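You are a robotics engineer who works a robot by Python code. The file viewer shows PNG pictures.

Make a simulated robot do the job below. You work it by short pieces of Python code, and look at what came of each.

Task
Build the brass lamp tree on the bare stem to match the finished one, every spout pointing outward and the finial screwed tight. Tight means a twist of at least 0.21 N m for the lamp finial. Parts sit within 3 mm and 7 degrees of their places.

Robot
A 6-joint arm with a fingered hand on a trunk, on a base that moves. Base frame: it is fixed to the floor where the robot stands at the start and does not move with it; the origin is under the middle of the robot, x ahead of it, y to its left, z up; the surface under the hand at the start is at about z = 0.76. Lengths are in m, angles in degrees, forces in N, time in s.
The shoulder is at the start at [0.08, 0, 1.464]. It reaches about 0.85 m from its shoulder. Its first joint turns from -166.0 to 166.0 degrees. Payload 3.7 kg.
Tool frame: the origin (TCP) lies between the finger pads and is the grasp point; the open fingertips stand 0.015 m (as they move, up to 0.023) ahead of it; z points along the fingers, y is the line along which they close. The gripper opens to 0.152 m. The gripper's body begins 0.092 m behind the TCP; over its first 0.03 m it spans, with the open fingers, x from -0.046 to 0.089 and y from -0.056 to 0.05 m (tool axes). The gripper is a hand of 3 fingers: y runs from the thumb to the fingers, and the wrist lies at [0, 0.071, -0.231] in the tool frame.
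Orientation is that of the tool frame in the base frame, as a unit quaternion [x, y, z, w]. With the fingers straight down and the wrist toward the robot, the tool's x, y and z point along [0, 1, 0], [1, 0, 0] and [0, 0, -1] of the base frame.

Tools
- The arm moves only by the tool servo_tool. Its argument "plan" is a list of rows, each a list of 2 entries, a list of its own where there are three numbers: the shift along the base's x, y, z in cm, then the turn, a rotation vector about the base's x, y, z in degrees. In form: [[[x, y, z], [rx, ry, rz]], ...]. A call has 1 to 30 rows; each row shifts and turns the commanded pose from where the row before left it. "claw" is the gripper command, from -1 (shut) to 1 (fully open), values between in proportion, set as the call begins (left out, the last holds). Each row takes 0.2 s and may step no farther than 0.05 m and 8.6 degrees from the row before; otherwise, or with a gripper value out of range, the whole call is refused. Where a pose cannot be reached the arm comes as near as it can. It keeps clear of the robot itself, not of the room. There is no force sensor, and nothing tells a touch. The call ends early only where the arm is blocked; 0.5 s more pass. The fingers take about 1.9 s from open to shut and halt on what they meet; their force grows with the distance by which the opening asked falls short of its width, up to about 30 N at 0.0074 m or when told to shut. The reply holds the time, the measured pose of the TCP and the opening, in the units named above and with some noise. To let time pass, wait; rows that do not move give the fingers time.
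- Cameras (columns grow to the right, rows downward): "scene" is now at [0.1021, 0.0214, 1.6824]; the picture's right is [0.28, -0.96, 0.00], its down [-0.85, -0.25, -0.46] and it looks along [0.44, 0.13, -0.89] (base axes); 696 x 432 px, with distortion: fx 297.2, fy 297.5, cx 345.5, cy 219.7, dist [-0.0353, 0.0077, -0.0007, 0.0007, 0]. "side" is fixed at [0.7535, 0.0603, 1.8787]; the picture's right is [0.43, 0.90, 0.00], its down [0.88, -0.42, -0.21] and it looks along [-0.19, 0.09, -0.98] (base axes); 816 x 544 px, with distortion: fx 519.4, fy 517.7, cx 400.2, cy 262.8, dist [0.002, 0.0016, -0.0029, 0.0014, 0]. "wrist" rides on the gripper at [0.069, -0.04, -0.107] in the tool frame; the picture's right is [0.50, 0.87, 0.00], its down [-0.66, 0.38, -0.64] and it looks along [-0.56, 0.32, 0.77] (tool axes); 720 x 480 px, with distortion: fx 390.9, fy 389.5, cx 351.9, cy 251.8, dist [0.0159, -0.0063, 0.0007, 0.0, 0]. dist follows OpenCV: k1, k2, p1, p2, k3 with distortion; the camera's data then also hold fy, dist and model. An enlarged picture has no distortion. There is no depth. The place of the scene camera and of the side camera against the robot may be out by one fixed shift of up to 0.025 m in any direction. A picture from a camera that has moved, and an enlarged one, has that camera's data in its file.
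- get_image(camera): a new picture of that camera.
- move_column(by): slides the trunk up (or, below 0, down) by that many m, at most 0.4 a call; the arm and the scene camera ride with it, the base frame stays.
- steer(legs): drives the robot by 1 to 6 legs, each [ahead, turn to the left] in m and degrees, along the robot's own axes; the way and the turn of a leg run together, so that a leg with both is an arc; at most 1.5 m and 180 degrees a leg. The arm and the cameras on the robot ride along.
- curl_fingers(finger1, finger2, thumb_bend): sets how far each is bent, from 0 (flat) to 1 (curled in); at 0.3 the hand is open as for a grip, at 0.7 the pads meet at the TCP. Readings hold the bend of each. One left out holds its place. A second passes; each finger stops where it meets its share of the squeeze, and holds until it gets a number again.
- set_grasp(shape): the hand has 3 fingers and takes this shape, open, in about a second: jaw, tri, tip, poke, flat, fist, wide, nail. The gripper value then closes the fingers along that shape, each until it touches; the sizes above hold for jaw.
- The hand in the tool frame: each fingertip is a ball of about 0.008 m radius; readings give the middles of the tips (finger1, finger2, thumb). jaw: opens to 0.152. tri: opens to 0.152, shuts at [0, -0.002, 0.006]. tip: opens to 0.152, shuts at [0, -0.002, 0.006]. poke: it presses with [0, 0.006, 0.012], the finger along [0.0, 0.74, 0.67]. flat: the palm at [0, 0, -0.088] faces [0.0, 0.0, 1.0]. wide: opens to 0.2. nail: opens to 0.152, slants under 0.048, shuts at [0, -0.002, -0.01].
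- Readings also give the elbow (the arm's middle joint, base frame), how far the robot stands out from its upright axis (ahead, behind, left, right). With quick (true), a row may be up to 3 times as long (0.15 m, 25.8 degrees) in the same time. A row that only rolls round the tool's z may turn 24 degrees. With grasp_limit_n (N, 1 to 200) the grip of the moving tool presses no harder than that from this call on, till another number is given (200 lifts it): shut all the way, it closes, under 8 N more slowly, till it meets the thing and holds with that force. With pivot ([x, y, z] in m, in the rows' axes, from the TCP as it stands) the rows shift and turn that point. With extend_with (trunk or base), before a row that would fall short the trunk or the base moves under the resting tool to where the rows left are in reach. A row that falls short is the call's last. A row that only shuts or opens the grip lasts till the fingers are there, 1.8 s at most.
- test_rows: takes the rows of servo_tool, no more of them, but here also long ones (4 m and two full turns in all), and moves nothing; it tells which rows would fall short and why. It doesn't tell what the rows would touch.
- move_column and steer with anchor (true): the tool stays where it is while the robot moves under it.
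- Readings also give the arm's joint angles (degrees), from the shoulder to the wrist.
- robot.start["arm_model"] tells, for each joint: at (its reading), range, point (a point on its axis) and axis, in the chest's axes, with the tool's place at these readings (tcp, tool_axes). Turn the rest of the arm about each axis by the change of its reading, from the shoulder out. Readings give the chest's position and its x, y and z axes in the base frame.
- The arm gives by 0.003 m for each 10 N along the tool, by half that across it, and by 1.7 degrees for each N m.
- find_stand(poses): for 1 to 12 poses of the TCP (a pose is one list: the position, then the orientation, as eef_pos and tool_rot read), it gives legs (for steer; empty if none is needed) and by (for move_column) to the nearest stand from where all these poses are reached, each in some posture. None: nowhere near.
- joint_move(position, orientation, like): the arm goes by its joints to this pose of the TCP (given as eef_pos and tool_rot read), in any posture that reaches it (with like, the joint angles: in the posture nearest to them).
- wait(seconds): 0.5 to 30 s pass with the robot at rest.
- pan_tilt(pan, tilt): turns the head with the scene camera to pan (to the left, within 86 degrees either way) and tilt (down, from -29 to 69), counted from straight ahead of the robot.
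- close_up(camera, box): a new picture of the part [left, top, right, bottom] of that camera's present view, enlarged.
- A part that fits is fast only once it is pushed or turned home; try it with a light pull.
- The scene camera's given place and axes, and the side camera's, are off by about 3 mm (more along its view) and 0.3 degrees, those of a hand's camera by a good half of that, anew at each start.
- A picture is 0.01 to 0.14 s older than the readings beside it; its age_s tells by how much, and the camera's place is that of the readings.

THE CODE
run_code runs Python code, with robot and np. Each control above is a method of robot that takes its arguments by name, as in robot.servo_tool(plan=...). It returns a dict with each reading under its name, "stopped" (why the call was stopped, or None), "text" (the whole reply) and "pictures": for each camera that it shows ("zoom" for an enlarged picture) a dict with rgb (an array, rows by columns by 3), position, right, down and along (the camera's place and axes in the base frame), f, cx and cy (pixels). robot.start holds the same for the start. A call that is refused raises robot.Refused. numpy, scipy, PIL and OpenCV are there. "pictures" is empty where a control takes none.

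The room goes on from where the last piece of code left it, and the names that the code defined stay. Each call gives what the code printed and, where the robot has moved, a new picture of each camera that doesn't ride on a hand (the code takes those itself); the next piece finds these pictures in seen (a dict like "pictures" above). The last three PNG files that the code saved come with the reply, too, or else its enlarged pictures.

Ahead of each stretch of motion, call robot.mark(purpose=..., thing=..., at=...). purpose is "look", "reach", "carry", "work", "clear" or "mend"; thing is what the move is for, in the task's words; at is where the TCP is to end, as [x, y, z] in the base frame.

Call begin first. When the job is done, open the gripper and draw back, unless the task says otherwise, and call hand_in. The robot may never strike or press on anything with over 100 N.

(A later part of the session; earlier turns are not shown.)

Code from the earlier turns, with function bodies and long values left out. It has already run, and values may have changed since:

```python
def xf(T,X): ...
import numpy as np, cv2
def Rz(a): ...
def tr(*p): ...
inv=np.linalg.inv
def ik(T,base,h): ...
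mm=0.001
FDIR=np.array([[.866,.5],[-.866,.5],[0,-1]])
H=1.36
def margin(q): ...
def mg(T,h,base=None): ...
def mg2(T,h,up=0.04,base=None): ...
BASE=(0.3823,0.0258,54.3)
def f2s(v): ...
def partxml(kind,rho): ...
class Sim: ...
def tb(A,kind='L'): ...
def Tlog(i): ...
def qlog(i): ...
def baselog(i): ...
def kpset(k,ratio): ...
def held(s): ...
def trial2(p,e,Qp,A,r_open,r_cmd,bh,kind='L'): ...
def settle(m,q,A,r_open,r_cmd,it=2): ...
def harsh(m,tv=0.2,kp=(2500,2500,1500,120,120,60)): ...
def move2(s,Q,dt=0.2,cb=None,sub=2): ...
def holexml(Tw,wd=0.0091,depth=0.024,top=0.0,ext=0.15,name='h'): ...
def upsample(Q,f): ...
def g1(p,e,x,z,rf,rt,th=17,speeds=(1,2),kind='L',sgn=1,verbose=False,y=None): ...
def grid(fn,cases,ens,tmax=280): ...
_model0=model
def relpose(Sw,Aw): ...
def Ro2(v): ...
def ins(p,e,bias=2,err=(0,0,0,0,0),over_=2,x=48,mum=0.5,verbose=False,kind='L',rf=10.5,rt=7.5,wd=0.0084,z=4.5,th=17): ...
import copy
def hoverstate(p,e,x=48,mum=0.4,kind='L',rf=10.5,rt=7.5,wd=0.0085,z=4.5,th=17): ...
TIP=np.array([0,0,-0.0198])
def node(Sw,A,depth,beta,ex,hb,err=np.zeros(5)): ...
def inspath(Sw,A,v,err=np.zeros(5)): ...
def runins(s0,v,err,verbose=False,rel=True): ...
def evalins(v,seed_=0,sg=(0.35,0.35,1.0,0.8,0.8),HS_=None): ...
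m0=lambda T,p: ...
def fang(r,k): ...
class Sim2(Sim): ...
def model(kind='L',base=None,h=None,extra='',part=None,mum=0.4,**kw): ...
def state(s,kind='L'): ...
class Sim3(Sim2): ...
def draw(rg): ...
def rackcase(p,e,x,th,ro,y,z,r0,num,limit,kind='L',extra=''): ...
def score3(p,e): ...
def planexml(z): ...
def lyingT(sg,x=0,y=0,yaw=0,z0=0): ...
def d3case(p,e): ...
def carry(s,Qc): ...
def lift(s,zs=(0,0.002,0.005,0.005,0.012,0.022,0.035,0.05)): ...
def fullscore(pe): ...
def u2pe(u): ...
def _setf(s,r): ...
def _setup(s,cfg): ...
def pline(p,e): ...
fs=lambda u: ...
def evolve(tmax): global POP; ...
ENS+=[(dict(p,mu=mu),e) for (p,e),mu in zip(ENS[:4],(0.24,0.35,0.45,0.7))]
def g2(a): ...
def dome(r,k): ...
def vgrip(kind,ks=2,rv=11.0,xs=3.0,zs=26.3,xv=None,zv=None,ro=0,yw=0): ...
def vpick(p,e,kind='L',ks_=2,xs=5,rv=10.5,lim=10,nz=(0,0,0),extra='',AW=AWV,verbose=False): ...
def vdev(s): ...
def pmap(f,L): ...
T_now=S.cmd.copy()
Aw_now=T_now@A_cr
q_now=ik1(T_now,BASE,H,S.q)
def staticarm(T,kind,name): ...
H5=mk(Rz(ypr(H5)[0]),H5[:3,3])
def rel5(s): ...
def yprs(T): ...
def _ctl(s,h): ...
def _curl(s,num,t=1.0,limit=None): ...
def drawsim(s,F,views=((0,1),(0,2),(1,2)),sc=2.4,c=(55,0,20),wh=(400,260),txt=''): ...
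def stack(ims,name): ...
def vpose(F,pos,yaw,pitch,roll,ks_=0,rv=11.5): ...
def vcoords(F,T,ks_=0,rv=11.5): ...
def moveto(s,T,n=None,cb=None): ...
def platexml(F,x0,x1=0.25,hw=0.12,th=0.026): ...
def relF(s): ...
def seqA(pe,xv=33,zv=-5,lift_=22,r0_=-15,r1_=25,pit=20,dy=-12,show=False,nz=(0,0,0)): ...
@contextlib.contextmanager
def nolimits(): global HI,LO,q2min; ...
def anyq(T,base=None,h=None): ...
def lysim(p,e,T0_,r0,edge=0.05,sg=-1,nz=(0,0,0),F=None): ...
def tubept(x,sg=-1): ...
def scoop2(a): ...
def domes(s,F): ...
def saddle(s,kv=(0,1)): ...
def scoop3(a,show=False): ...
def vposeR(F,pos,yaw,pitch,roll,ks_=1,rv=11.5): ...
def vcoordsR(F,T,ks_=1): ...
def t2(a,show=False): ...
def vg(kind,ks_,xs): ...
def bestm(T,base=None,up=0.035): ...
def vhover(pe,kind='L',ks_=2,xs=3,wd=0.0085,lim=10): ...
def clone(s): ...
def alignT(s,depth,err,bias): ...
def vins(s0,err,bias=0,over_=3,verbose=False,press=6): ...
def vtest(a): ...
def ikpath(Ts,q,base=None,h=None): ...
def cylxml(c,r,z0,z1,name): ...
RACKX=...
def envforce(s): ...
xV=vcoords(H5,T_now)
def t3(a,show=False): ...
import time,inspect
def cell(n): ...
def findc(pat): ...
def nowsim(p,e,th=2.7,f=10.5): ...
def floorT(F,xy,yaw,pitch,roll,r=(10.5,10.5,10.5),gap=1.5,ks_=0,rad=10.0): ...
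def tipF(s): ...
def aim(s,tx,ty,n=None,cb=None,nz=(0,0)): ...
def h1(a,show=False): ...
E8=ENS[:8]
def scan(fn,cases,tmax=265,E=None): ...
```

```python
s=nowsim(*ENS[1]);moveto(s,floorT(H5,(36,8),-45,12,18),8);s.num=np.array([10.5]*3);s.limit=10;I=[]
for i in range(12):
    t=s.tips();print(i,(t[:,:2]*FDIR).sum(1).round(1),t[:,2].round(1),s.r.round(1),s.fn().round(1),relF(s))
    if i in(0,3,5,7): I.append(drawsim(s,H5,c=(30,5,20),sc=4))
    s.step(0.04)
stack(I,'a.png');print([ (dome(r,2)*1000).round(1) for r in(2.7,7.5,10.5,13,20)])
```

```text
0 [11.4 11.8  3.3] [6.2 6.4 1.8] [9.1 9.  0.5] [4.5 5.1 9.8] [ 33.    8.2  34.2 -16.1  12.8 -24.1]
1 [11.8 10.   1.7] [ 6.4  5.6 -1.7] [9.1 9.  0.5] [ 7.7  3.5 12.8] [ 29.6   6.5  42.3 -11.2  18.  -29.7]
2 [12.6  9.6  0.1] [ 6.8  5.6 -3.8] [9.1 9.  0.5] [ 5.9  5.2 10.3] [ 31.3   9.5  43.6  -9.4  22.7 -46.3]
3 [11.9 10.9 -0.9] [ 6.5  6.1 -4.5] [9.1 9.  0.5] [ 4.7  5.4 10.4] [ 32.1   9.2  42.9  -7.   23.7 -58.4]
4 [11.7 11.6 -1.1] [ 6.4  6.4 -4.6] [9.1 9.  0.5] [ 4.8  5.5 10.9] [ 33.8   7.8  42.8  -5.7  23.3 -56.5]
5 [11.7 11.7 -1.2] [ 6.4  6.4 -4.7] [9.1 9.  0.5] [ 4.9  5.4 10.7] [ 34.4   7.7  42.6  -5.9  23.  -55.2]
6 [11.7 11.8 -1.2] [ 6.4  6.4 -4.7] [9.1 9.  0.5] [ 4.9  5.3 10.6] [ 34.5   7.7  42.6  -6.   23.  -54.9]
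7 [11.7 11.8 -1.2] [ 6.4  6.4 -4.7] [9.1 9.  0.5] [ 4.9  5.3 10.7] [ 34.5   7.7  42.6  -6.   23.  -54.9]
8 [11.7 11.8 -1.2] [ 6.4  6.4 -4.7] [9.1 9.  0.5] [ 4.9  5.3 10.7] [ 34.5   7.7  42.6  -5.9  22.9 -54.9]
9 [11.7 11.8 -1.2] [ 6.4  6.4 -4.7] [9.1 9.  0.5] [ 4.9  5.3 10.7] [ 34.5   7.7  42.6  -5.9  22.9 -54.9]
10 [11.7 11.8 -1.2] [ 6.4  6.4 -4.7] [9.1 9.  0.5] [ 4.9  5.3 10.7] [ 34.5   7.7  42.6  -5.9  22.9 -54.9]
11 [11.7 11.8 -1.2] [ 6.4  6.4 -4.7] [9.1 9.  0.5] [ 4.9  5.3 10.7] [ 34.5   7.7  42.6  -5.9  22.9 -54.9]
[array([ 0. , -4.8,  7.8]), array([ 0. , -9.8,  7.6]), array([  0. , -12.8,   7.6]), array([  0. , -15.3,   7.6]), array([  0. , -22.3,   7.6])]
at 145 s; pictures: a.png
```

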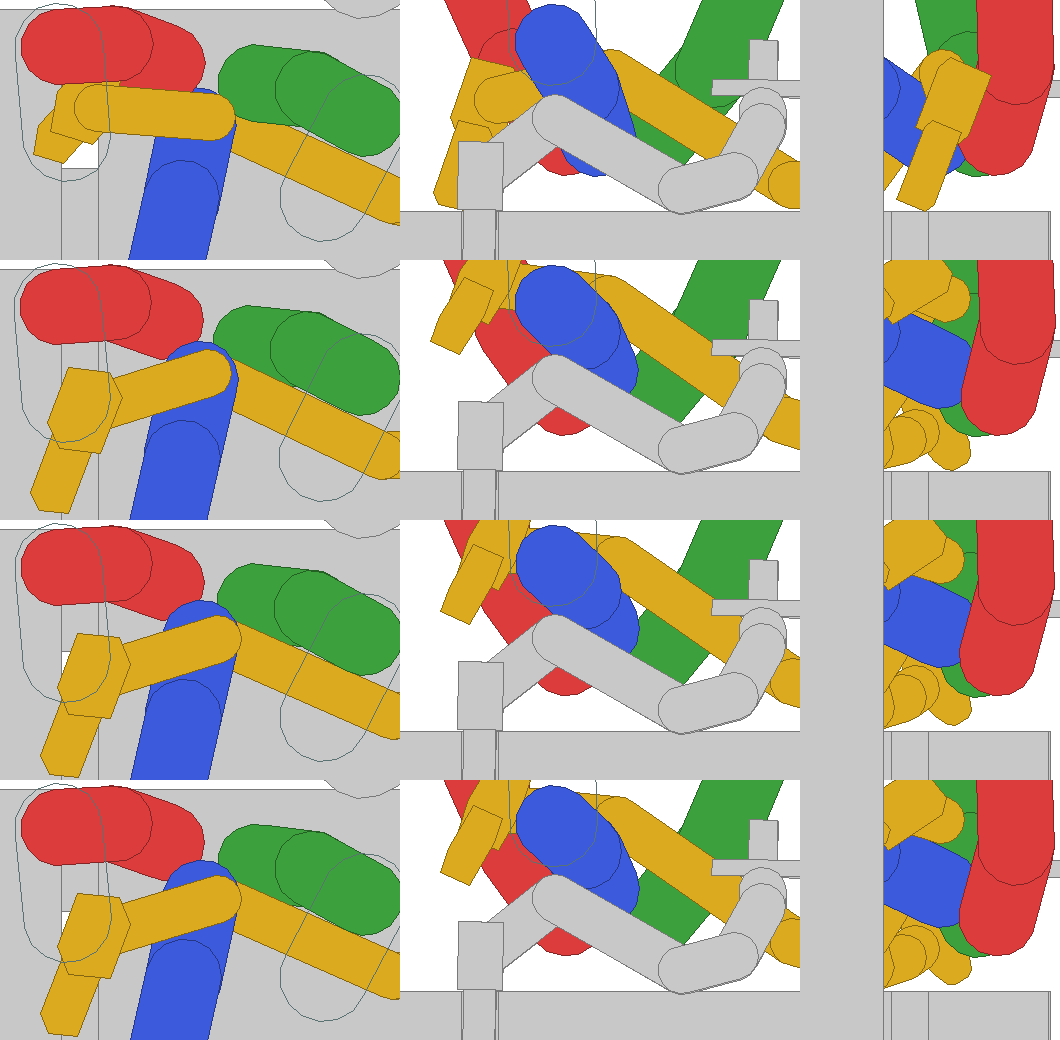

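```python
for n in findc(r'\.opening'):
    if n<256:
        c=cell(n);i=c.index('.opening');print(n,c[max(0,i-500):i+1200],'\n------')
s=nowsim(*ENS[1]);moveto(s,floorT(H5,(36,8),-45,12,18),8);s.curl([10.5]*3,0.02,10);I=[]
for i in range(12):
    t=s.tips();print(i,(t[:,:2]*FDIR).sum(1).round(1),t[:,2].round(1),s.r.round(1),s.fn().round(1),relF(s))
    if i in(0,3,5,7): I.append(drawsim(s,H5,c=(30,5,20),sc=4))
    s.step(0.04)
stack(I,'a.png')
```

```text
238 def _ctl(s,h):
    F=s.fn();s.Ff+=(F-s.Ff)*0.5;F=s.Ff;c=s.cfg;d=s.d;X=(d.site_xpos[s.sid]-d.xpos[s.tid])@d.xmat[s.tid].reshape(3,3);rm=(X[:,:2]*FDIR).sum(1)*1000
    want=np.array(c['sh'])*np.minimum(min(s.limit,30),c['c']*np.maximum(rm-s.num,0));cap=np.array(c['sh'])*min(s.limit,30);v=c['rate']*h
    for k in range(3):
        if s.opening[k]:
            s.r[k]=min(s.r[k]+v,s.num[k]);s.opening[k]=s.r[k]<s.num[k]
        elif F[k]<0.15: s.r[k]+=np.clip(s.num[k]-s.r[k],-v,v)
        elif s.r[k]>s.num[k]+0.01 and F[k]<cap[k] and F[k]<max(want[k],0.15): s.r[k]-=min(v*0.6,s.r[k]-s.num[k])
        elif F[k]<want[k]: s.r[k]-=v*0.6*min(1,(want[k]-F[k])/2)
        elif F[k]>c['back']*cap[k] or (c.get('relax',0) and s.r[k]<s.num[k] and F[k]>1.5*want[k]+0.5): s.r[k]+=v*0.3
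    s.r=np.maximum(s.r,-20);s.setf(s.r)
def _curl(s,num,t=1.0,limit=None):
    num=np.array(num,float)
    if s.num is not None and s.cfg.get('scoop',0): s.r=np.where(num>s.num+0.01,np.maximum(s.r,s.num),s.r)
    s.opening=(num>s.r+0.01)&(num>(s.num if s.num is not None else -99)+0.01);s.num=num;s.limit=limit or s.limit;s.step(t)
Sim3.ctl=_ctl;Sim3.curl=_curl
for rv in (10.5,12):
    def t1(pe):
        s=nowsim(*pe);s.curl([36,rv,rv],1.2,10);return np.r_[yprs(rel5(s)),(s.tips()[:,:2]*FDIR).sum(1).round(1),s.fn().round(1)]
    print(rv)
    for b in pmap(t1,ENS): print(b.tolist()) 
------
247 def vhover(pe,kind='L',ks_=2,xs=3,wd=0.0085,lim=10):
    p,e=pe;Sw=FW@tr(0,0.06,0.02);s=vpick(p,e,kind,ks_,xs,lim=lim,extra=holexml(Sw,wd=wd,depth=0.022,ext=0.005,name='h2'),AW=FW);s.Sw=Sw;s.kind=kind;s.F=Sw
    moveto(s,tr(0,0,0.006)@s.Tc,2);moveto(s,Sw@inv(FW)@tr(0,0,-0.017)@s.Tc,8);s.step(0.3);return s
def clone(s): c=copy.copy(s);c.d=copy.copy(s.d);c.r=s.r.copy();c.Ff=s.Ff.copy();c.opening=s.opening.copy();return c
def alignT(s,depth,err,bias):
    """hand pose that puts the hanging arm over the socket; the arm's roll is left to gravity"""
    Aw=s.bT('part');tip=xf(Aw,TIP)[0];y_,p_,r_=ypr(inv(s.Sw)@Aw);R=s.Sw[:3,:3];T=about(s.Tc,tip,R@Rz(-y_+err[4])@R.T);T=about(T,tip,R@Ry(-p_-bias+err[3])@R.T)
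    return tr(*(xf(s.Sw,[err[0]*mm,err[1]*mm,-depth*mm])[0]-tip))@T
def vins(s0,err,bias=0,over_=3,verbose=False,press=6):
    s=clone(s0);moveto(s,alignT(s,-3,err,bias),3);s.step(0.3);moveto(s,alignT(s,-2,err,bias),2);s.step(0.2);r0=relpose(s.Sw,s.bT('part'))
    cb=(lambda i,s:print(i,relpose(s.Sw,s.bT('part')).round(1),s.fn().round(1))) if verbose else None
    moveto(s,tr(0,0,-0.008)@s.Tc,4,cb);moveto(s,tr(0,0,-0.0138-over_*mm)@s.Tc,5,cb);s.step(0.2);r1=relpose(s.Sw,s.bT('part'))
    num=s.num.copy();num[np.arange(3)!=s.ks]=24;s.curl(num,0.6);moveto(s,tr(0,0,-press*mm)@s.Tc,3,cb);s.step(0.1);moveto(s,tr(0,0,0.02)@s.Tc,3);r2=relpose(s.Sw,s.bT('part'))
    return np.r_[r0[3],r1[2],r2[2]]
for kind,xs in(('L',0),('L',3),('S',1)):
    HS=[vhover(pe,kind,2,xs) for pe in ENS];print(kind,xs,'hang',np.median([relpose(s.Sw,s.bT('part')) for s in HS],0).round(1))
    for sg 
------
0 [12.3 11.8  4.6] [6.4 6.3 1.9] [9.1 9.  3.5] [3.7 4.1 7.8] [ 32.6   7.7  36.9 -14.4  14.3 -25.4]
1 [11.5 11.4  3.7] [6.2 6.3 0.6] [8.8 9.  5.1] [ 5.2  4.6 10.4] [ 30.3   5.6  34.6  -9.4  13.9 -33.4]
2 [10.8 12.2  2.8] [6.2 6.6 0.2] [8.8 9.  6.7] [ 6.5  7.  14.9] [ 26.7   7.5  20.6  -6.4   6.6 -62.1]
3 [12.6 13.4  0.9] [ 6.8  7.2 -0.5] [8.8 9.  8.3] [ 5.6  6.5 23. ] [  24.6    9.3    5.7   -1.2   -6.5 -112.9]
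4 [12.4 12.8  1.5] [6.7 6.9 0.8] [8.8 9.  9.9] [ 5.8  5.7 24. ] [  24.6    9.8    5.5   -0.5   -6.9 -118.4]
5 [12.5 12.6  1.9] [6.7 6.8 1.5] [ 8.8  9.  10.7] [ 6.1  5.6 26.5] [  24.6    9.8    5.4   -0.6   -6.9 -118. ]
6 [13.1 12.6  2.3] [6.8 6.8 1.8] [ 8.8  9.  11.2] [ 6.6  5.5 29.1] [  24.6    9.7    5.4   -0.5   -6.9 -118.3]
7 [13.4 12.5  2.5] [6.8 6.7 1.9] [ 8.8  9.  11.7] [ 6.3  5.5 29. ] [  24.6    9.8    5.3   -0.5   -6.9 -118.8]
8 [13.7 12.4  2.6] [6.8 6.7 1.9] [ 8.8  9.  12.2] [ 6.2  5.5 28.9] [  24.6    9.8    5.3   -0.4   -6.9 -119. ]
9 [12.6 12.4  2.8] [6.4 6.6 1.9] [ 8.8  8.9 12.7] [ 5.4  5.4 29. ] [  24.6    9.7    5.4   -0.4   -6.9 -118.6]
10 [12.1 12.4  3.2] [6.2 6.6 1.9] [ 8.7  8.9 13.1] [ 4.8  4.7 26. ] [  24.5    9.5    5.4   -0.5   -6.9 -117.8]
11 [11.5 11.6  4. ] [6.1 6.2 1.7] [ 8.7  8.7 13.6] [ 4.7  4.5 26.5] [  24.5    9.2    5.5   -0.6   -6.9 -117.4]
at 145 s; pictures: a.png
```

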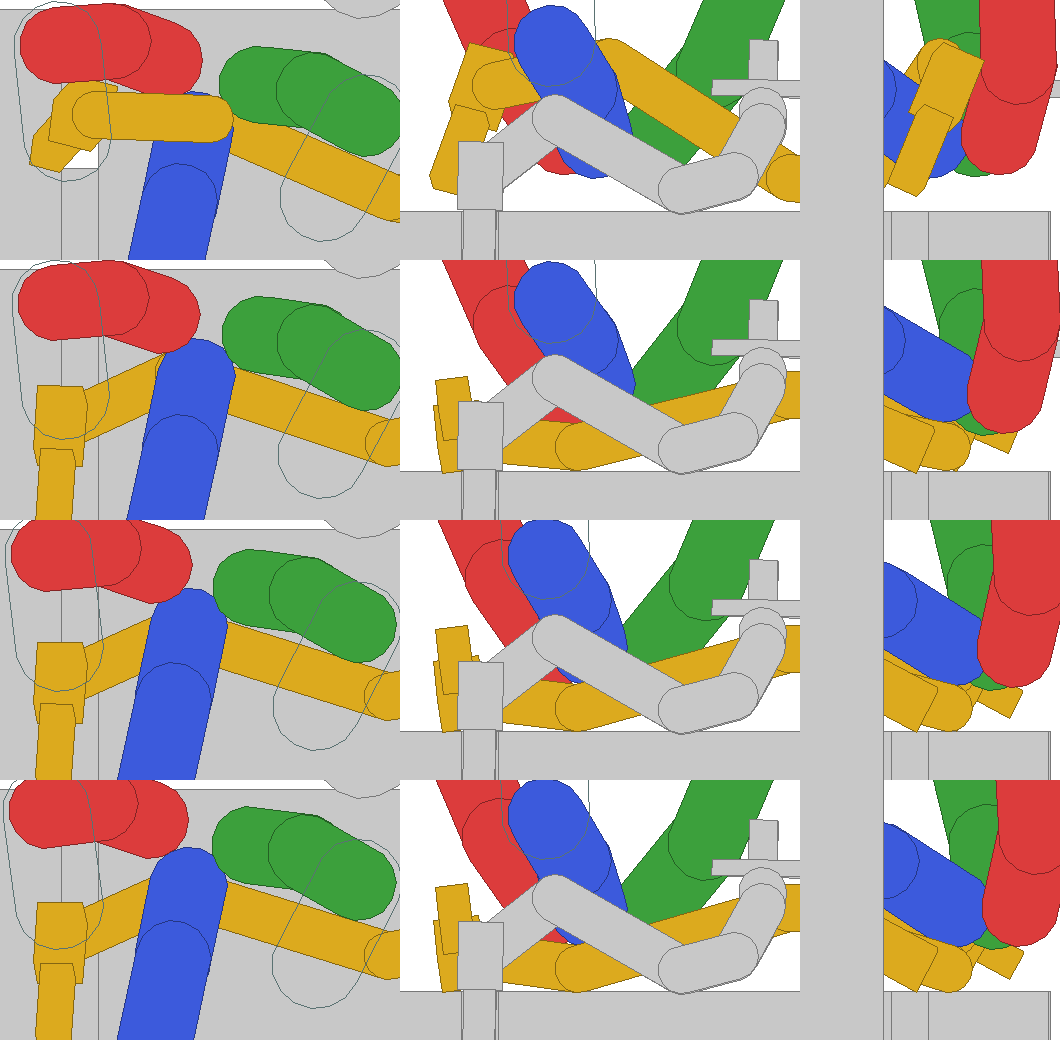

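```python
def _setf(s,r):
    out=[];op=getattr(s,'opening',np.zeros(3,bool));sc=s.cfg.get('scoop',0)
    for k in range(3):
        lead=max(s.num[k]-r[k],0) if s.num is not None and sc and not op[k] else 0
        out.append(fang((r[k]+lead*min(1,sc))*mm,k)+np.radians([0,0.15,0.5,0.6])*lead*sc)
    s.d.ctrl[6:18]=np.concatenate(out)
Sim3.setf=_setf
def t1(a):
    pe,(c1,c2),nz=a;s=nowsim(*pe);s.curl(c1,0.6,10);r0=relF(s);s.curl(c2,1.0,10);r=relF(s);a2=saddle(s,(1,2));ok=r[2]>20
    return np.r_[ok,ok and abs(r[5])<60,ok and abs(r[5])<45,envforce(s)<0.3,r0,r,a2[2]]
scan(t1,[([10.5]*3,[10.5]*3),([10.5]*3,[30,10.5,10.5]),([10.5]*3,[15,10.5,10.5]),([10.5]*3,[10.5,25,10.5])],E=E8)
scan(h1,[(yw,p1,r1) for yw in(-45,-35) for p1 in(8,18) for r1 in(5,12,20)],E=E8)
```

```text
([10.5, 10.5, 10.5], [10.5, 10.5, 10.5]) ok [5, 5, 4, 6] med [46.9, 3.1, 31.3, 3.7, 11.9, -38.8, 46.9, 3.1, 31.2, 3.7, 11.9, -38.7, 38.5]
([10.5, 10.5, 10.5], [30, 10.5, 10.5]) ok [5, 5, 5, 6] med [46.9, 3.1, 31.3, 3.7, 11.9, -38.8, 46.9, 3.8, 30.7, 2.8, 11.4, -35.8, 38.5]
([10.5, 10.5, 10.5], [15, 10.5, 10.5]) ok [5, 5, 5, 6] med [46.9, 3.1, 31.3, 3.7, 11.9, -38.8, 46.9, 3.8, 30.8, 2.8, 11.4, -35.7, 38.5]
([10.5, 10.5, 10.5], [10.5, 25, 10.5]) ok [5, 5, 4, 0] med [46.9, 3.1, 31.3, 3.7, 11.9, -38.8, 46.9, 3.5, 31.3, 3.7, 11.8, -41.2, 43.5]
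(-45, 8, 5) ok [8, 2, 2, 2] med [-30.9, -17.7, 11.4, -48.8, -3.0, -5.2, 5.9]
(-45, 8, 12) ok [8, 4, 4, 4] med [-23.9, -16.8, 11.9, -30.2, -4.4, 0.7, 1.9]
(-45, 8, 20) ok [8, 5, 5, 2] med [-17.9, -13.8, 12.9, -16.2, -5.3, 1.8, 0.8]
(-45, 18, 5) ok [5, 1, 0, 4] med [-30.4, -14.2, 10.3, -38.8, -4.3, -4.3, 1.2]
(-45, 18, 12) ok [8, 4, 2, 6] med [-25.6, -14.4, 10.9, -35.3, -4.7, -2.4, 1.1]
(-45, 18, 20) ok [8, 6, 4, 0] med [-20.0, -12.6, 12.2, -23.8, -4.2, -3.5, 0.7]
(-35, 8, 5) ok [8, 3, 0, 0] med [-35.2, -12.8, 11.1, -35.0, -5.2, -3.2, 1.5]
(-35, 8, 12) ok [8, 3, 0, 3] med [-28.3, -11.2, 10.9, -35.9, -4.9, -3.4, 1.2]
(-35, 8, 20) ok [8, 5, 0, 5] med [-21.2, -8.8, 11.4, -31.5, -4.8, -4.5, 1.2]
(-35, 18, 5) ok [4, 0, 0, 0] med [-36.4, -6.2, 10.9, -37.8, -4.9, -11.3, 1.8]
(-35, 18, 12) ok [5, 0, 0, 0] med [-29.6, -7.8, 10.3, -40.8, -5.7, -8.8, 1.9]
(-35, 18, 20) ok [6, 0, 0, 1] med [-25.0, -8.8, 9.9, -42.4, -4.0, -6.1, 1.7]
at 145 s; pictures: none, as the robot has not moved
```

```python
def t2(pe,c=(10.5,)*3,v=False):
    s=nowsim(*pe);o=[relF(s)];s.curl(c,0.02,10);I=[]
    for i in range(15):
        t=s.tips()
        if v:
            print(i,(t[:,:2]*FDIR).sum(1).round(1),t[:,2].round(1),s.r.round(1),s.fn().round(1),relF(s))
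            if i in(2,4,6,9): I.append(drawsim(s,H5,c=(40,5,20),sc=3))
        s.step(0.06)
    if v: stack(I,'a.png')
    return np.r_[o[0],relF(s)]
R_=pmap(t2,ENS)
for r in R_: print(r.tolist())
i=[k for k,r in enumerate(R_) if r[8]<20][0];t2(ENS[i],v=True)
```

```text
[48.9, 10.2, 33.9, -1.4, 15.3, -50.8, 44.5, -24.0, 7.8, 19.8, -2.1, -76.5]
[48.8, 9.2, 32.9, 0.8, 14.7, -52.1, 71.2, -35.8, 7.4, -37.9, 34.4, -55.8]
[48.7, 9.0, 34.6, 0.8, 15.2, -45.2, 46.9, 3.1, 31.2, 4.0, 11.7, -38.8]
[49.0, 9.2, 33.5, 0.3, 14.8, -49.5, 46.2, 3.7, 30.5, 5.3, 12.1, -46.8]
[49.5, 8.4, 33.2, -0.5, 14.7, -50.3, 70.4, -35.2, 8.6, -35.7, 37.8, -54.9]
[48.4, 9.3, 34.2, 0.9, 15.3, -49.0, 46.8, 2.4, 32.5, 2.2, 11.9, -30.8]
[48.5, 8.5, 34.2, 1.1, 14.7, -44.0, 46.9, 3.0, 31.3, 3.7, 11.6, -36.2]
[49.3, 9.7, 34.1, -0.1, 15.5, -51.0, 48.0, 3.7, 31.2, 2.9, 12.3, -44.1]
[49.3, 8.3, 32.5, -0.5, 14.7, -54.7, 47.9, 3.7, 31.8, -0.7, 13.1, -46.2]
[45.0, 3.7, 27.3, 3.7, 9.5, -46.0, 47.6, 1.2, 33.7, 5.4, 13.7, -39.6]
[48.5, 8.1, 33.2, 1.3, 14.5, -48.6, 38.1, -6.0, 7.1, 10.8, -3.9, -92.0]
[47.5, 8.8, 35.0, 1.3, 15.4, -44.5, 46.9, 2.7, 31.6, 3.9, 11.7, -35.1]
[49.3, 9.3, 34.2, -0.7, 15.4, -49.3, 46.9, 4.0, 30.9, 1.0, 12.1, -44.1]
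[48.7, 8.0, 32.9, 1.2, 13.9, -45.9, 28.2, -37.6, 5.6, 28.5, -12.2, -49.4]
[45.8, 10.2, 37.2, 1.4, 17.3, -46.2, 46.2, 2.5, 32.6, 3.8, 11.9, -29.3]
[46.0, 8.8, 37.0, 0.8, 16.3, -38.6, 45.8, 2.7, 32.3, 4.6, 12.1, -34.0]
0 [9.7 9.6 2.8] [5.2 5.3 2.2] [9.1 9.3 3.5] [2.3 1.8 3.6] [ 48.8   9.3  33.4  -0.8  14.9 -50.6]
1 [9.2 8.8 2.4] [5.2 5.2 2.3] [9.1 9.3 5.9] [2.4 3.4 9. ] [ 45.9   0.3  22.9   5.2   7.5 -56.6]
2 [9.3 8.8 2.4] [5.3 5.3 2.5] [9.1 9.3 8.3] [3.4 2.6 5.9] [ 43.2 -24.2  11.3  20.2  -4.2 -57.9]
3 [9.4 9.7 9.2] [5.2 5.3 6.1] [ 9.1  9.3 10.5] [0. 0. 0.] [ 45.3 -26.1  10.7  19.8  -4.9 -57.3]
4 [ 8.7  9.  10.2] [4.8 5.  6.3] [ 9.1  9.3 10.5] [0. 0. 0.] [ 44.5 -24.    7.8  19.8  -2.  -76.7]
5 [ 9.9 10.  10.3] [6.  6.  6.3] [10.5 10.5 10.5] [0. 0. 0.] [ 44.5 -24.    7.8  19.8  -2.1 -76.5]
6 [10.2 10.2 10.3] [6.2 6.2 6.3] [10.5 10.5 10.5] [0. 0. 0.] [ 44.5 -24.    7.8  19.8  -2.1 -76.5]
7 [10.2 10.2 10.3] [6.2 6.2 6.3] [10.5 10.5 10.5] [0. 0. 0.] [ 44.5 -24.    7.8  19.8  -2.1 -76.5]
8 [10.2 10.2 10.3] [6.2 6.2 6.3] [10.5 10.5 10.5] [0. 0. 0.] [ 44.5 -24.    7.8  19.8  -2.1 -76.5]
9 [10.2 10.2 10.3] [6.2 6.2 6.3] [10.5 10.5 10.5] [0. 0. 0.] [ 44.5 -24.    7.8  19.8  -2.1 -76.5]
10 [10.2 10.2 10.3] [6.2 6.2 6.3] [10.5 10.5 10.5] [0. 0. 0.] [ 44.5 -24.    7.8  19.8  -2.1 -76.5]
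11 [10.2 10.2 10.3] [6.2 6.2 6.3] [10.5 10.5 10.5] [0. 0. 0.] [ 44.5 -24.    7.8  19.8  -2.1 -76.5]
12 [10.2 10.2 10.3] [6.2 6.2 6.3] [10.5 10.5 10.5] [0. 0. 0.] [ 44.5 -24.    7.8  19.8  -2.1 -76.5]
13 [10.2 10.2 10.3] [6.2 6.2 6.3] [10.5 10.5 10.5] [0. 0. 0.] [ 44.5 -24.    7.8  19.8  -2.1 -76.5]
14 [10.2 10.2 10.3] [6.2 6.2 6.3] [10.5 10.5 10.5] [0. 0. 0.] [ 44.5 -24.    7.8  19.8  -2.1 -76.5]
at 145 s; pictures: a.png
```

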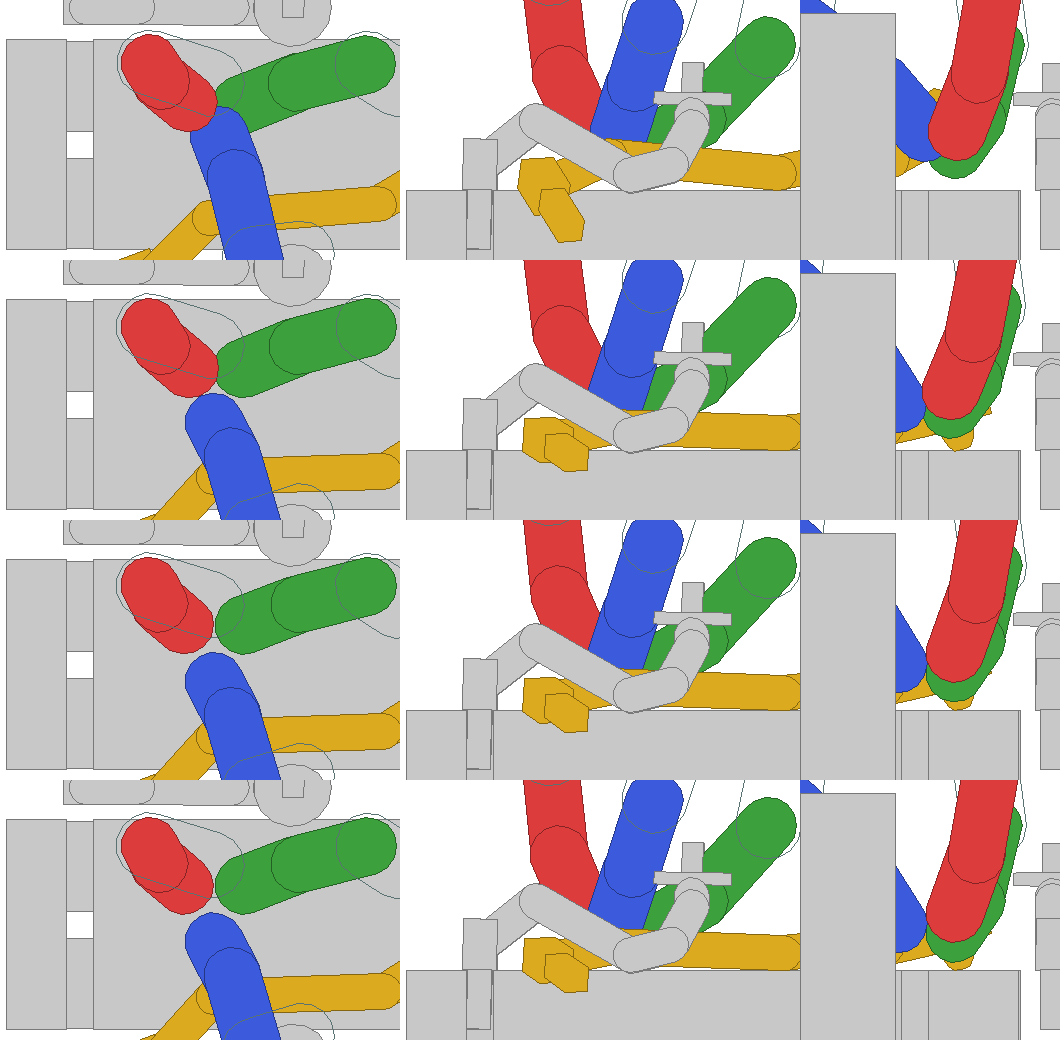

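```python
s=nowsim(*ENS[0]);m,d=s.m,s.d
def cons(s):
    m,d=s.m,s.d;o=[]
    for i in range(d.ncon):
        c=d.contact[i];n=[(m.geom(g).name or m.body(m.geom_bodyid[g]).name+str(g)) for g in c.geom];o.append('%s-%s %.1f F%.1f'%(n[0],n[1],c.dist*1000,d.efc_force[c.efc_address] if c.efc_address>=0 else -1))
    return o
print(cons(s));s.curl([10.5]*3,0.002,10)
for i in range(12):
    s.step(0.01);print(i,relF(s)[:3],cons(s))
print(ENS[0]);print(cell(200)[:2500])
```

```text
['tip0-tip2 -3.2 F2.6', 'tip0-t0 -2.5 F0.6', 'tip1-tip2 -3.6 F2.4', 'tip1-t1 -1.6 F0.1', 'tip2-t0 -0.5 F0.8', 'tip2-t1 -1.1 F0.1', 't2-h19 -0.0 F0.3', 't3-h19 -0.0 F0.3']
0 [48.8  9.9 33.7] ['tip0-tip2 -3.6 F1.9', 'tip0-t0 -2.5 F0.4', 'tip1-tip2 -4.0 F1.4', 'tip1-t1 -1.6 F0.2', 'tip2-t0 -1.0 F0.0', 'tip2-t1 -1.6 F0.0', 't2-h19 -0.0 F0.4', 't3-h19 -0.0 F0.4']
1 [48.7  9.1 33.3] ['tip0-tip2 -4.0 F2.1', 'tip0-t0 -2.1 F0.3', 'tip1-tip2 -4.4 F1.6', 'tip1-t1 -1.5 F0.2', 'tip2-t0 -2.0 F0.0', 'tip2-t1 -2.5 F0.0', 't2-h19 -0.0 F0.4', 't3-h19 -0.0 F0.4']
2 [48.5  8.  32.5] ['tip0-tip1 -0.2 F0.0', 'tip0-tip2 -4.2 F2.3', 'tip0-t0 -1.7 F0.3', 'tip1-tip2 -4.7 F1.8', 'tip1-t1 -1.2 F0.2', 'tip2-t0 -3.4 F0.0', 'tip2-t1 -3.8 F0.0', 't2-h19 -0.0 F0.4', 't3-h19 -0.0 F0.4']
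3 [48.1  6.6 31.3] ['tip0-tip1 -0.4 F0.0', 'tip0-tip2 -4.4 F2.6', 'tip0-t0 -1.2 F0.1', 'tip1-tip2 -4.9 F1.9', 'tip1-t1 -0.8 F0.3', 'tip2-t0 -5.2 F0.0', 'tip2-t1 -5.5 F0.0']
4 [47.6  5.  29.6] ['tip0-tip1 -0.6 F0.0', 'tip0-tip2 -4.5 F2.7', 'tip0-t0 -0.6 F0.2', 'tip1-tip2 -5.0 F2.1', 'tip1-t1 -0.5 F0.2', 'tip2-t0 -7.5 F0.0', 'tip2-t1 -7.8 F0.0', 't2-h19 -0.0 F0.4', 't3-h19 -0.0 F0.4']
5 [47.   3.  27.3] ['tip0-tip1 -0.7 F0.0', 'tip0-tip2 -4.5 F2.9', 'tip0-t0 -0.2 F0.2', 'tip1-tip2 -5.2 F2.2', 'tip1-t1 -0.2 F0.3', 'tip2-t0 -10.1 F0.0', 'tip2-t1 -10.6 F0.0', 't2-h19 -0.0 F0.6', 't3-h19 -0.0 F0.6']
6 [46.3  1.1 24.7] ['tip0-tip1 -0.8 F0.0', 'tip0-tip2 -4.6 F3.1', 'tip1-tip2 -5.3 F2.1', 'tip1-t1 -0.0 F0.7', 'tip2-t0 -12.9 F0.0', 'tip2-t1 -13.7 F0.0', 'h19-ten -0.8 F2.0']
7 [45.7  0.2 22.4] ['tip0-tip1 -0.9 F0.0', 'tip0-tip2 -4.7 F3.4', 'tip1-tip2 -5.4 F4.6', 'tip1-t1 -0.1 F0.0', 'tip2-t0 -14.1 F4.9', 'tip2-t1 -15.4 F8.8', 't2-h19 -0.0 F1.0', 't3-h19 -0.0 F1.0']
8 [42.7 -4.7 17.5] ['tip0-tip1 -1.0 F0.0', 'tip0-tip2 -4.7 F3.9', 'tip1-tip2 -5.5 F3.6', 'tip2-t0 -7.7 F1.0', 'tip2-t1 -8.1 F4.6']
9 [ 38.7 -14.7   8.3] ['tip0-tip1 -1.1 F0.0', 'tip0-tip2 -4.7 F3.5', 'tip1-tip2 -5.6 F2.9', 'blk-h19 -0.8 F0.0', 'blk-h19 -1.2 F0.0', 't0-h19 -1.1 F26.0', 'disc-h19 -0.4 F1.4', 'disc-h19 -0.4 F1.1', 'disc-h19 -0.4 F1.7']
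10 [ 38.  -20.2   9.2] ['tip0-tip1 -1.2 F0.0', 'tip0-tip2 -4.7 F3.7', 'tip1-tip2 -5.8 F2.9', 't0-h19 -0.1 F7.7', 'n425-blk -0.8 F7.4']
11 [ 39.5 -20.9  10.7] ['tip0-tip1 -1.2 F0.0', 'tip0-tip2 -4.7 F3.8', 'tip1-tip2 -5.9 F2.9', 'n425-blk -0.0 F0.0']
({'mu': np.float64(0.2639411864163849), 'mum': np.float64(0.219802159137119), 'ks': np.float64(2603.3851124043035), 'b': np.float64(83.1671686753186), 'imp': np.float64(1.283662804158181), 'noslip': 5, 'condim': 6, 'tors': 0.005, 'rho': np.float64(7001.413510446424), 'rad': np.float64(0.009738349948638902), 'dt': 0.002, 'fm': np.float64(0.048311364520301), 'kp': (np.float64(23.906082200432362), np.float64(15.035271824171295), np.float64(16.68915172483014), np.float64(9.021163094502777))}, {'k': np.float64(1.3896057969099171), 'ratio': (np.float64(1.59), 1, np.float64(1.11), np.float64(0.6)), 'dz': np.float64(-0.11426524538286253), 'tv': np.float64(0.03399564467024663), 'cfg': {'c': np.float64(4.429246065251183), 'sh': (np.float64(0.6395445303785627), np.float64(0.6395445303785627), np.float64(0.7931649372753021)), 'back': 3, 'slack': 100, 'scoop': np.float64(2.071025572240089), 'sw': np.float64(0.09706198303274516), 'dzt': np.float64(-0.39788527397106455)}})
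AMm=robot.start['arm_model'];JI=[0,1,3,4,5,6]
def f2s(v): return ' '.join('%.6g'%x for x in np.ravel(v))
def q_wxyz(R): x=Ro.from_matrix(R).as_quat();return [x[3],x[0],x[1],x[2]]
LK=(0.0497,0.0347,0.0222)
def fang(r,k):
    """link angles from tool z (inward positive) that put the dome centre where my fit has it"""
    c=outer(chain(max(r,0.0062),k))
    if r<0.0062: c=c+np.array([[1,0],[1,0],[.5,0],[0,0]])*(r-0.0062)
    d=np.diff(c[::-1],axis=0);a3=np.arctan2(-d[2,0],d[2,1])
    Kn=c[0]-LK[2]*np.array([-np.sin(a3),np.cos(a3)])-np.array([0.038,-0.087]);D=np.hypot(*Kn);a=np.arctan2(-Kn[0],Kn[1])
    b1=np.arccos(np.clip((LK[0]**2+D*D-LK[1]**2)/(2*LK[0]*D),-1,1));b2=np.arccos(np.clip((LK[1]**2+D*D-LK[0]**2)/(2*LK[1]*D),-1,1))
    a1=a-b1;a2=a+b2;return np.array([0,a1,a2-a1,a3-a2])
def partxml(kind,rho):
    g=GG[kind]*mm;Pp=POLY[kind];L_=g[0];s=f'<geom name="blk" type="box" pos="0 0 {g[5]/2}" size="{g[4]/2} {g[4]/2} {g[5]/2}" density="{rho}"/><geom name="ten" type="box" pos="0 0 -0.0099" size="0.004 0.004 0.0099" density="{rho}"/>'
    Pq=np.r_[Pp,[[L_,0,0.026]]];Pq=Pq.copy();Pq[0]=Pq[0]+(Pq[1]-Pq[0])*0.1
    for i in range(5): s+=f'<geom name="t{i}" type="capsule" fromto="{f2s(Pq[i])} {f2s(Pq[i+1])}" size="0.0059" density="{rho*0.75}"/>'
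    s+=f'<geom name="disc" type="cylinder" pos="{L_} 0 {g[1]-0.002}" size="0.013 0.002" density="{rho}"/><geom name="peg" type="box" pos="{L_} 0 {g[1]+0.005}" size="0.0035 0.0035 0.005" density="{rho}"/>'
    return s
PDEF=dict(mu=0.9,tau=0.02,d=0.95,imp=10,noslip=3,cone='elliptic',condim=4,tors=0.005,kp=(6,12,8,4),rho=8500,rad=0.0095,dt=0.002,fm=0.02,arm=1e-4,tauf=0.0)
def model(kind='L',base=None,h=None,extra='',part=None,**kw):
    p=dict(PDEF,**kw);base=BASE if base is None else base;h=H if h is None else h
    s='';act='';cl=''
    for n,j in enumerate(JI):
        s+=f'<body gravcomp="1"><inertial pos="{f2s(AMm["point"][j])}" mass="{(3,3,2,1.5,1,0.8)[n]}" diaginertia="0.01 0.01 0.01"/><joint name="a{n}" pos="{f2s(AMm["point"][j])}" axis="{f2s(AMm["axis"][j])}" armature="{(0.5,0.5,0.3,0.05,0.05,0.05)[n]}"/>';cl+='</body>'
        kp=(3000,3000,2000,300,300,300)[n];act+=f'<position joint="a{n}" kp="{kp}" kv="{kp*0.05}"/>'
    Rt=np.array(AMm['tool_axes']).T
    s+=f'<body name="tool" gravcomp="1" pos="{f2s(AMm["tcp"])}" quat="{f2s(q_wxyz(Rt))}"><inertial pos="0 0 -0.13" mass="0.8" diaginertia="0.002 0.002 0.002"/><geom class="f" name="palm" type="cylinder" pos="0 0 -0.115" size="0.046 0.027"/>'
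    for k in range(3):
at 145 s; pictures: none, as the robot has not moved
```

```python
c=cell(200);i=c.index('for k in range(3):');print(c[i:i+2000]);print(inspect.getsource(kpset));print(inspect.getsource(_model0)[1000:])
print(m.body_invweight0[m.body('d2').id],m.body_invweight0[m.body('part').id],m.dof_damping,m.actuator_biasprm[6:10,:3])
```

```text
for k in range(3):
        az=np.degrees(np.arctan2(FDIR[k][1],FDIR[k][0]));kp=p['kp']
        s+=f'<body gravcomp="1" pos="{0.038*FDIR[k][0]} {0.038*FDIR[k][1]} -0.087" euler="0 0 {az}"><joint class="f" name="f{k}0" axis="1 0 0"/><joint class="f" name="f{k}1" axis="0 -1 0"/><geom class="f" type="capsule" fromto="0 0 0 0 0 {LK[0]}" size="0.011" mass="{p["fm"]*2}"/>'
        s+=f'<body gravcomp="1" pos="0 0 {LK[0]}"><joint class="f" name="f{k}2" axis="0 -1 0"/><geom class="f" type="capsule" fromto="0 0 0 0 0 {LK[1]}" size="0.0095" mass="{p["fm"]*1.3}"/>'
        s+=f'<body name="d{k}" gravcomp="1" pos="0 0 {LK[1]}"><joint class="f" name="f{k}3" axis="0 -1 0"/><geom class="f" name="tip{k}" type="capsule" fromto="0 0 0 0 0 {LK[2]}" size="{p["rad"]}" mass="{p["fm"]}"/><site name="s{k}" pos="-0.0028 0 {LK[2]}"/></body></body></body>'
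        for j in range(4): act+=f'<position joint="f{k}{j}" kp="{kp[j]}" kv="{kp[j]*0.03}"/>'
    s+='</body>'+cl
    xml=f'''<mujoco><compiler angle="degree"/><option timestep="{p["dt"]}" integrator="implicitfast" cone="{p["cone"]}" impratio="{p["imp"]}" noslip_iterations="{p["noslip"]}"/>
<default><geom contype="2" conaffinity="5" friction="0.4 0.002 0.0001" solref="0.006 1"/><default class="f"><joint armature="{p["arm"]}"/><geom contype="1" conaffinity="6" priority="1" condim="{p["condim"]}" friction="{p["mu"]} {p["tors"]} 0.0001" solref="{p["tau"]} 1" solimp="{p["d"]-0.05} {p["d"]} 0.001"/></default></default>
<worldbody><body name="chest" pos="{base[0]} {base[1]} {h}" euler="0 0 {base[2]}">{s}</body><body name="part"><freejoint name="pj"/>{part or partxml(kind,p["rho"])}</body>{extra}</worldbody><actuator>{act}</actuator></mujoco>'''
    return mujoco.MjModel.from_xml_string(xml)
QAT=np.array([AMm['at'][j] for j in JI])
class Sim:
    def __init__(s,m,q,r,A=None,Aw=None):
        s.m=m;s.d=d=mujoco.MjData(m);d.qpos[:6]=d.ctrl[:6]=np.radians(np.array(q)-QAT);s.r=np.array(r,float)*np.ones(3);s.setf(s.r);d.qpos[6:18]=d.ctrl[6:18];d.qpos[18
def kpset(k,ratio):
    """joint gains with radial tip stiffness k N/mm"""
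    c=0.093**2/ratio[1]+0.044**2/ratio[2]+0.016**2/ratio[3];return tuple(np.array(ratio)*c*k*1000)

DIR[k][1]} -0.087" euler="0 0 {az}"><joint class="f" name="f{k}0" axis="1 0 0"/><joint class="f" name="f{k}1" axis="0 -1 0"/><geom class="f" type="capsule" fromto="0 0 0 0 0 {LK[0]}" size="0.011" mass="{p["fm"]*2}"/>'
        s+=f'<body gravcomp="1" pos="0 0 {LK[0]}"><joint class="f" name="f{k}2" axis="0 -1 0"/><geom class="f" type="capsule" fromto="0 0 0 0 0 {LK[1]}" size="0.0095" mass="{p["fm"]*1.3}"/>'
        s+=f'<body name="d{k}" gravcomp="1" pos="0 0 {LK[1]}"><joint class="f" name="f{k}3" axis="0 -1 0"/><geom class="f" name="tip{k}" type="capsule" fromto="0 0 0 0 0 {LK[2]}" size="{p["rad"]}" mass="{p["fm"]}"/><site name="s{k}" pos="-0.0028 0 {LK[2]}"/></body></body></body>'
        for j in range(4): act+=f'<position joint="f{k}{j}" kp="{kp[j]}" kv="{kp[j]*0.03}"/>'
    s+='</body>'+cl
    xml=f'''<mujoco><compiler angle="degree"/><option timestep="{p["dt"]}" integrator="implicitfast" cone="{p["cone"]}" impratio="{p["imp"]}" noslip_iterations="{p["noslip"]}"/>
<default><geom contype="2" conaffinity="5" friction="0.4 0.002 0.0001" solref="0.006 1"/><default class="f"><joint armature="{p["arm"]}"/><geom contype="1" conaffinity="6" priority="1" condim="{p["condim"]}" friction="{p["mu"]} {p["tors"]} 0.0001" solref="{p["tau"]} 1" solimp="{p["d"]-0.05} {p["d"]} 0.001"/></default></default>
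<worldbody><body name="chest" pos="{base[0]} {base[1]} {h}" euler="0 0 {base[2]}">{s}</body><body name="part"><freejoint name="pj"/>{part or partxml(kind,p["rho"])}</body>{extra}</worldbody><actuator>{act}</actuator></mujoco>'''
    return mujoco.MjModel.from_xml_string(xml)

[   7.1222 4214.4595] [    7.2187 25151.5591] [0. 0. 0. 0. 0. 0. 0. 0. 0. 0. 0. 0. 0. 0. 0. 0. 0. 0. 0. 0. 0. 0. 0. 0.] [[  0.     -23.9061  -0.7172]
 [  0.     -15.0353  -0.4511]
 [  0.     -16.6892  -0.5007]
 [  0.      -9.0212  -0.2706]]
at 145 s; pictures: none, as the robot has not moved
```

```python
ENS1=ENS
def clean(pe,mu=None):
    p,e=copy.deepcopy(pe);p['arm']=0.004;p['ks']*=0.55
    if mu: p['mu']=mu
    return p,e
ENS2=[clean(pe,[None,None,0.45,None,None,0.8,None,0.35][i%8]) for i,pe in enumerate(ENS1)];ENS=ENS2;E8=ENS[:8]
R_=pmap(t2,ENS)
for r in R_: print(r.tolist())
s=nowsim(*ENS[0]);t=s.tips();print((t[:,:2]*FDIR).sum(1).round(1),t[:,2].round(1),cons(s))
scan(t1,[([10.5]*3,[30,10.5,10.5]),([30,10.5,10.5],[30,10.5,10.5])])
scan(vtest,[('L',2,4),('L',0,4),('S',2,2)])
```

```text
[49.3, 9.4, 33.9, 0.0, 15.1, -48.9, 46.9, 4.2, 31.0, 2.7, 12.1, -43.4]
[48.8, 9.8, 33.4, 0.1, 15.0, -51.2, 43.5, 3.3, 19.7, 0.4, 6.3, -63.7]
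[45.4, 10.2, 36.7, 1.7, 17.2, -48.4, 47.0, 2.6, 32.0, 4.3, 11.6, -31.4]
[48.6, 9.1, 34.3, 0.8, 15.0, -46.0, 46.5, 4.3, 31.2, 2.7, 12.1, -41.6]
[49.0, 9.6, 32.7, 0.0, 14.7, -53.3, 41.0, 3.2, 6.5, 2.6, -5.6, -105.2]
[45.2, 10.2, 37.5, 1.8, 17.8, -48.3, 44.5, 7.1, 34.8, 2.6, 14.3, -36.2]
[48.4, 8.6, 34.0, 1.2, 14.6, -44.5, 47.0, 2.6, 31.8, 3.6, 11.7, -34.1]
[48.2, 9.5, 34.8, 0.9, 15.5, -47.0, 47.4, 2.9, 31.9, 3.4, 12.1, -37.4]
[48.6, 9.9, 33.0, 0.3, 15.0, -53.7, 47.2, 4.0, 27.6, 4.7, 10.3, -50.2]
[47.3, 8.6, 33.1, 1.6, 13.9, -44.9, 48.1, 1.0, 33.8, 1.3, 13.7, -38.0]
[45.7, 10.8, 37.5, 1.1, 18.0, -49.2, 45.3, 4.5, 32.0, 7.0, 13.9, -51.1]
[47.4, 9.3, 35.0, 1.3, 15.5, -45.9, 47.1, 2.3, 32.2, 3.6, 11.8, -32.6]
[49.4, 9.4, 33.6, -0.3, 15.1, -50.6, 47.0, 4.3, 31.0, 2.4, 12.3, -45.0]
[45.1, 10.1, 37.3, 1.5, 17.5, -46.5, 45.2, 3.4, 32.5, 4.5, 12.2, -33.8]
[45.4, 10.2, 36.7, 1.7, 17.2, -48.4, 47.0, 2.6, 32.0, 4.3, 11.6, -31.4]
[45.5, 9.6, 36.4, 1.7, 16.8, -46.7, 46.4, 3.5, 31.1, 4.1, 11.4, -36.2]
[12.3 11.9  4.3] [6.5 6.3 2.7] ['tip0-tip2 -0.3 F4.4', 'tip0-t0 -0.0 F0.7', 'tip1-tip2 -0.8 F4.6', 'tip1-t1 -0.2 F0.0', 'tip2-t0 -0.5 F0.7', 'tip2-t1 -0.2 F0.0', 't2-h19 -0.0 F0.3', 't3-h19 -0.0 F0.3']
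([10.5, 10.5, 10.5], [30, 10.5, 10.5]) ok [15, 15, 14, 16] med [47.0, 3.4, 31.9, 3.6, 12.1, -37.4, 45.9, 4.5, 30.5, 2.2, 11.0, -40.1, 38.5]
([30, 10.5, 10.5], [30, 10.5, 10.5]) ok [16, 16, 15, 16] med [45.6, 3.8, 31.2, -1.6, 11.3, -34.6, 47.1, 4.2, 31.2, -4.0, 11.4, -34.6, 38.5]
('L', 2, 4) ok [16, 16, 12, 9] med [-0.6, 0.0, -0.6, 0.0, 0.5, -0.0, 0.4, -3.0, -0.2, -5.5, -3.0, 0.8]
('L', 0, 4) ok [16, 16, 11, 3] med [-0.4, -0.4, -0.3, -0.9, 0.9, 0.9, 0.3, -4.2, 0.5, -4.6, -0.4, 3.7]
('S', 2, 2) ok [16, 16, 16, 13] med [0.4, 0.0, -0.5, 0.0, 0.6, 0.0, 1.4, -2.1, -1.5, -2.1, -7.9, 0.2]
at 145 s; pictures: none, as the robot has not moved
```

```python
GV,rV=vg('L',0,3);print(rV,vcoords(np.eye(4),GV))
def stoppt(s): return xf(inv(s.F)@s.bT('part'),[0.003,0,0.0263])[0]*1000
def t4(a,show=False):
    pe,(x1,z1,yw,p1,r1,rs,dz,p2),nz=a;s=nowsim(*pe);I=[];rec=lambda t:I.append(drawsim(s,H5,c=(25,0,25),txt=t+' %s'%relF(s))) if show else None
    Fm=[0];cb=lambda i,s:Fm.append(envforce(s));s.G=GV
    s.curl([42,10.5,10.5],1.0,10)
    moveto(s,vpose(H5,[(x1+xV[0])/2,2,z1-1],xV[3]*0.6+yw*0.4,22,r1*0.5),5,cb);moveto(s,vpose(H5,[x1,nz,z1],yw,p1,r1),7,cb);rec('dragged');a0=np.r_[relF(s)[3:],saddle(s,(1,2))[2],(xf(inv(s.Tc)@s.F,stoppt(s)*mm)[0]-dome(rs,0))@Rz(30)*1000]
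    s.curl([rs,10.5,10.5],0.6,10);rec('stop')
    moveto(s,vpose(H5,[x1,nz,z1+dz*0.5],yw,(p1+p2)/2,r1/2),5,cb);rec('half');moveto(s,vpose(H5,[x1,nz,z1+dz],yw,p2,0),5,cb);s.step(0.3);rec('up');d=vdev(s)
    if show: stack(I,'a.png')
    ok=np.abs(d[:3]).max()<10 and np.abs(d[3:]).max()<20
    return np.r_[ok,ok and abs(d[1])<3,ok and abs(d[3])<6,max(Fm)<0.3,a0,d]
print(t4((ENS[2],(8,17,0,42,0,rV[0],32,28),0),True).round(1))
scan(t4,[(8,17,yw,p1,0,rV[0],32,28) for yw in(-10,5,20) for p1 in(38,48)],E=E8)
```

```text
[21.75 11.5  11.5 ] [29.5  0.  12.1 -0.3 28.8  1.7]
[  0.    0.    0.    1.    1.9  14.2 -44.2  10.4  -8.    4.5 -13.5  19.9  -9.9  24.6 -43.4  36.1  10.5]
(8, 17, -10, 38, 0, np.float64(21.75), 32, 28) ok [0, 0, 0, 8] med 
(8, 17, -10, 48, 0, np.float64(21.75), 32, 28) ok [0, 0, 0, 0] med 
(8, 17, 5, 38, 0, np.float64(21.75), 32, 28) ok [0, 0, 0, 5] med 
(8, 17, 5, 48, 0, np.float64(21.75), 32, 28) ok [4, 0, 2, 0] med [-1.2, 14.9, -45.9, 20.9, 2.1, 8.6, -2.9, 1.6, -5.3, 1.0, -6.3, -0.4, 4.0]
(8, 17, 20, 38, 0, np.float64(21.75), 32, 28) ok [0, 0, 0, 0] med 
(8, 17, 20, 48, 0, np.float64(21.75), 32, 28) ok [0, 0, 0, 0] med
at 145 s; pictures: a.png
```

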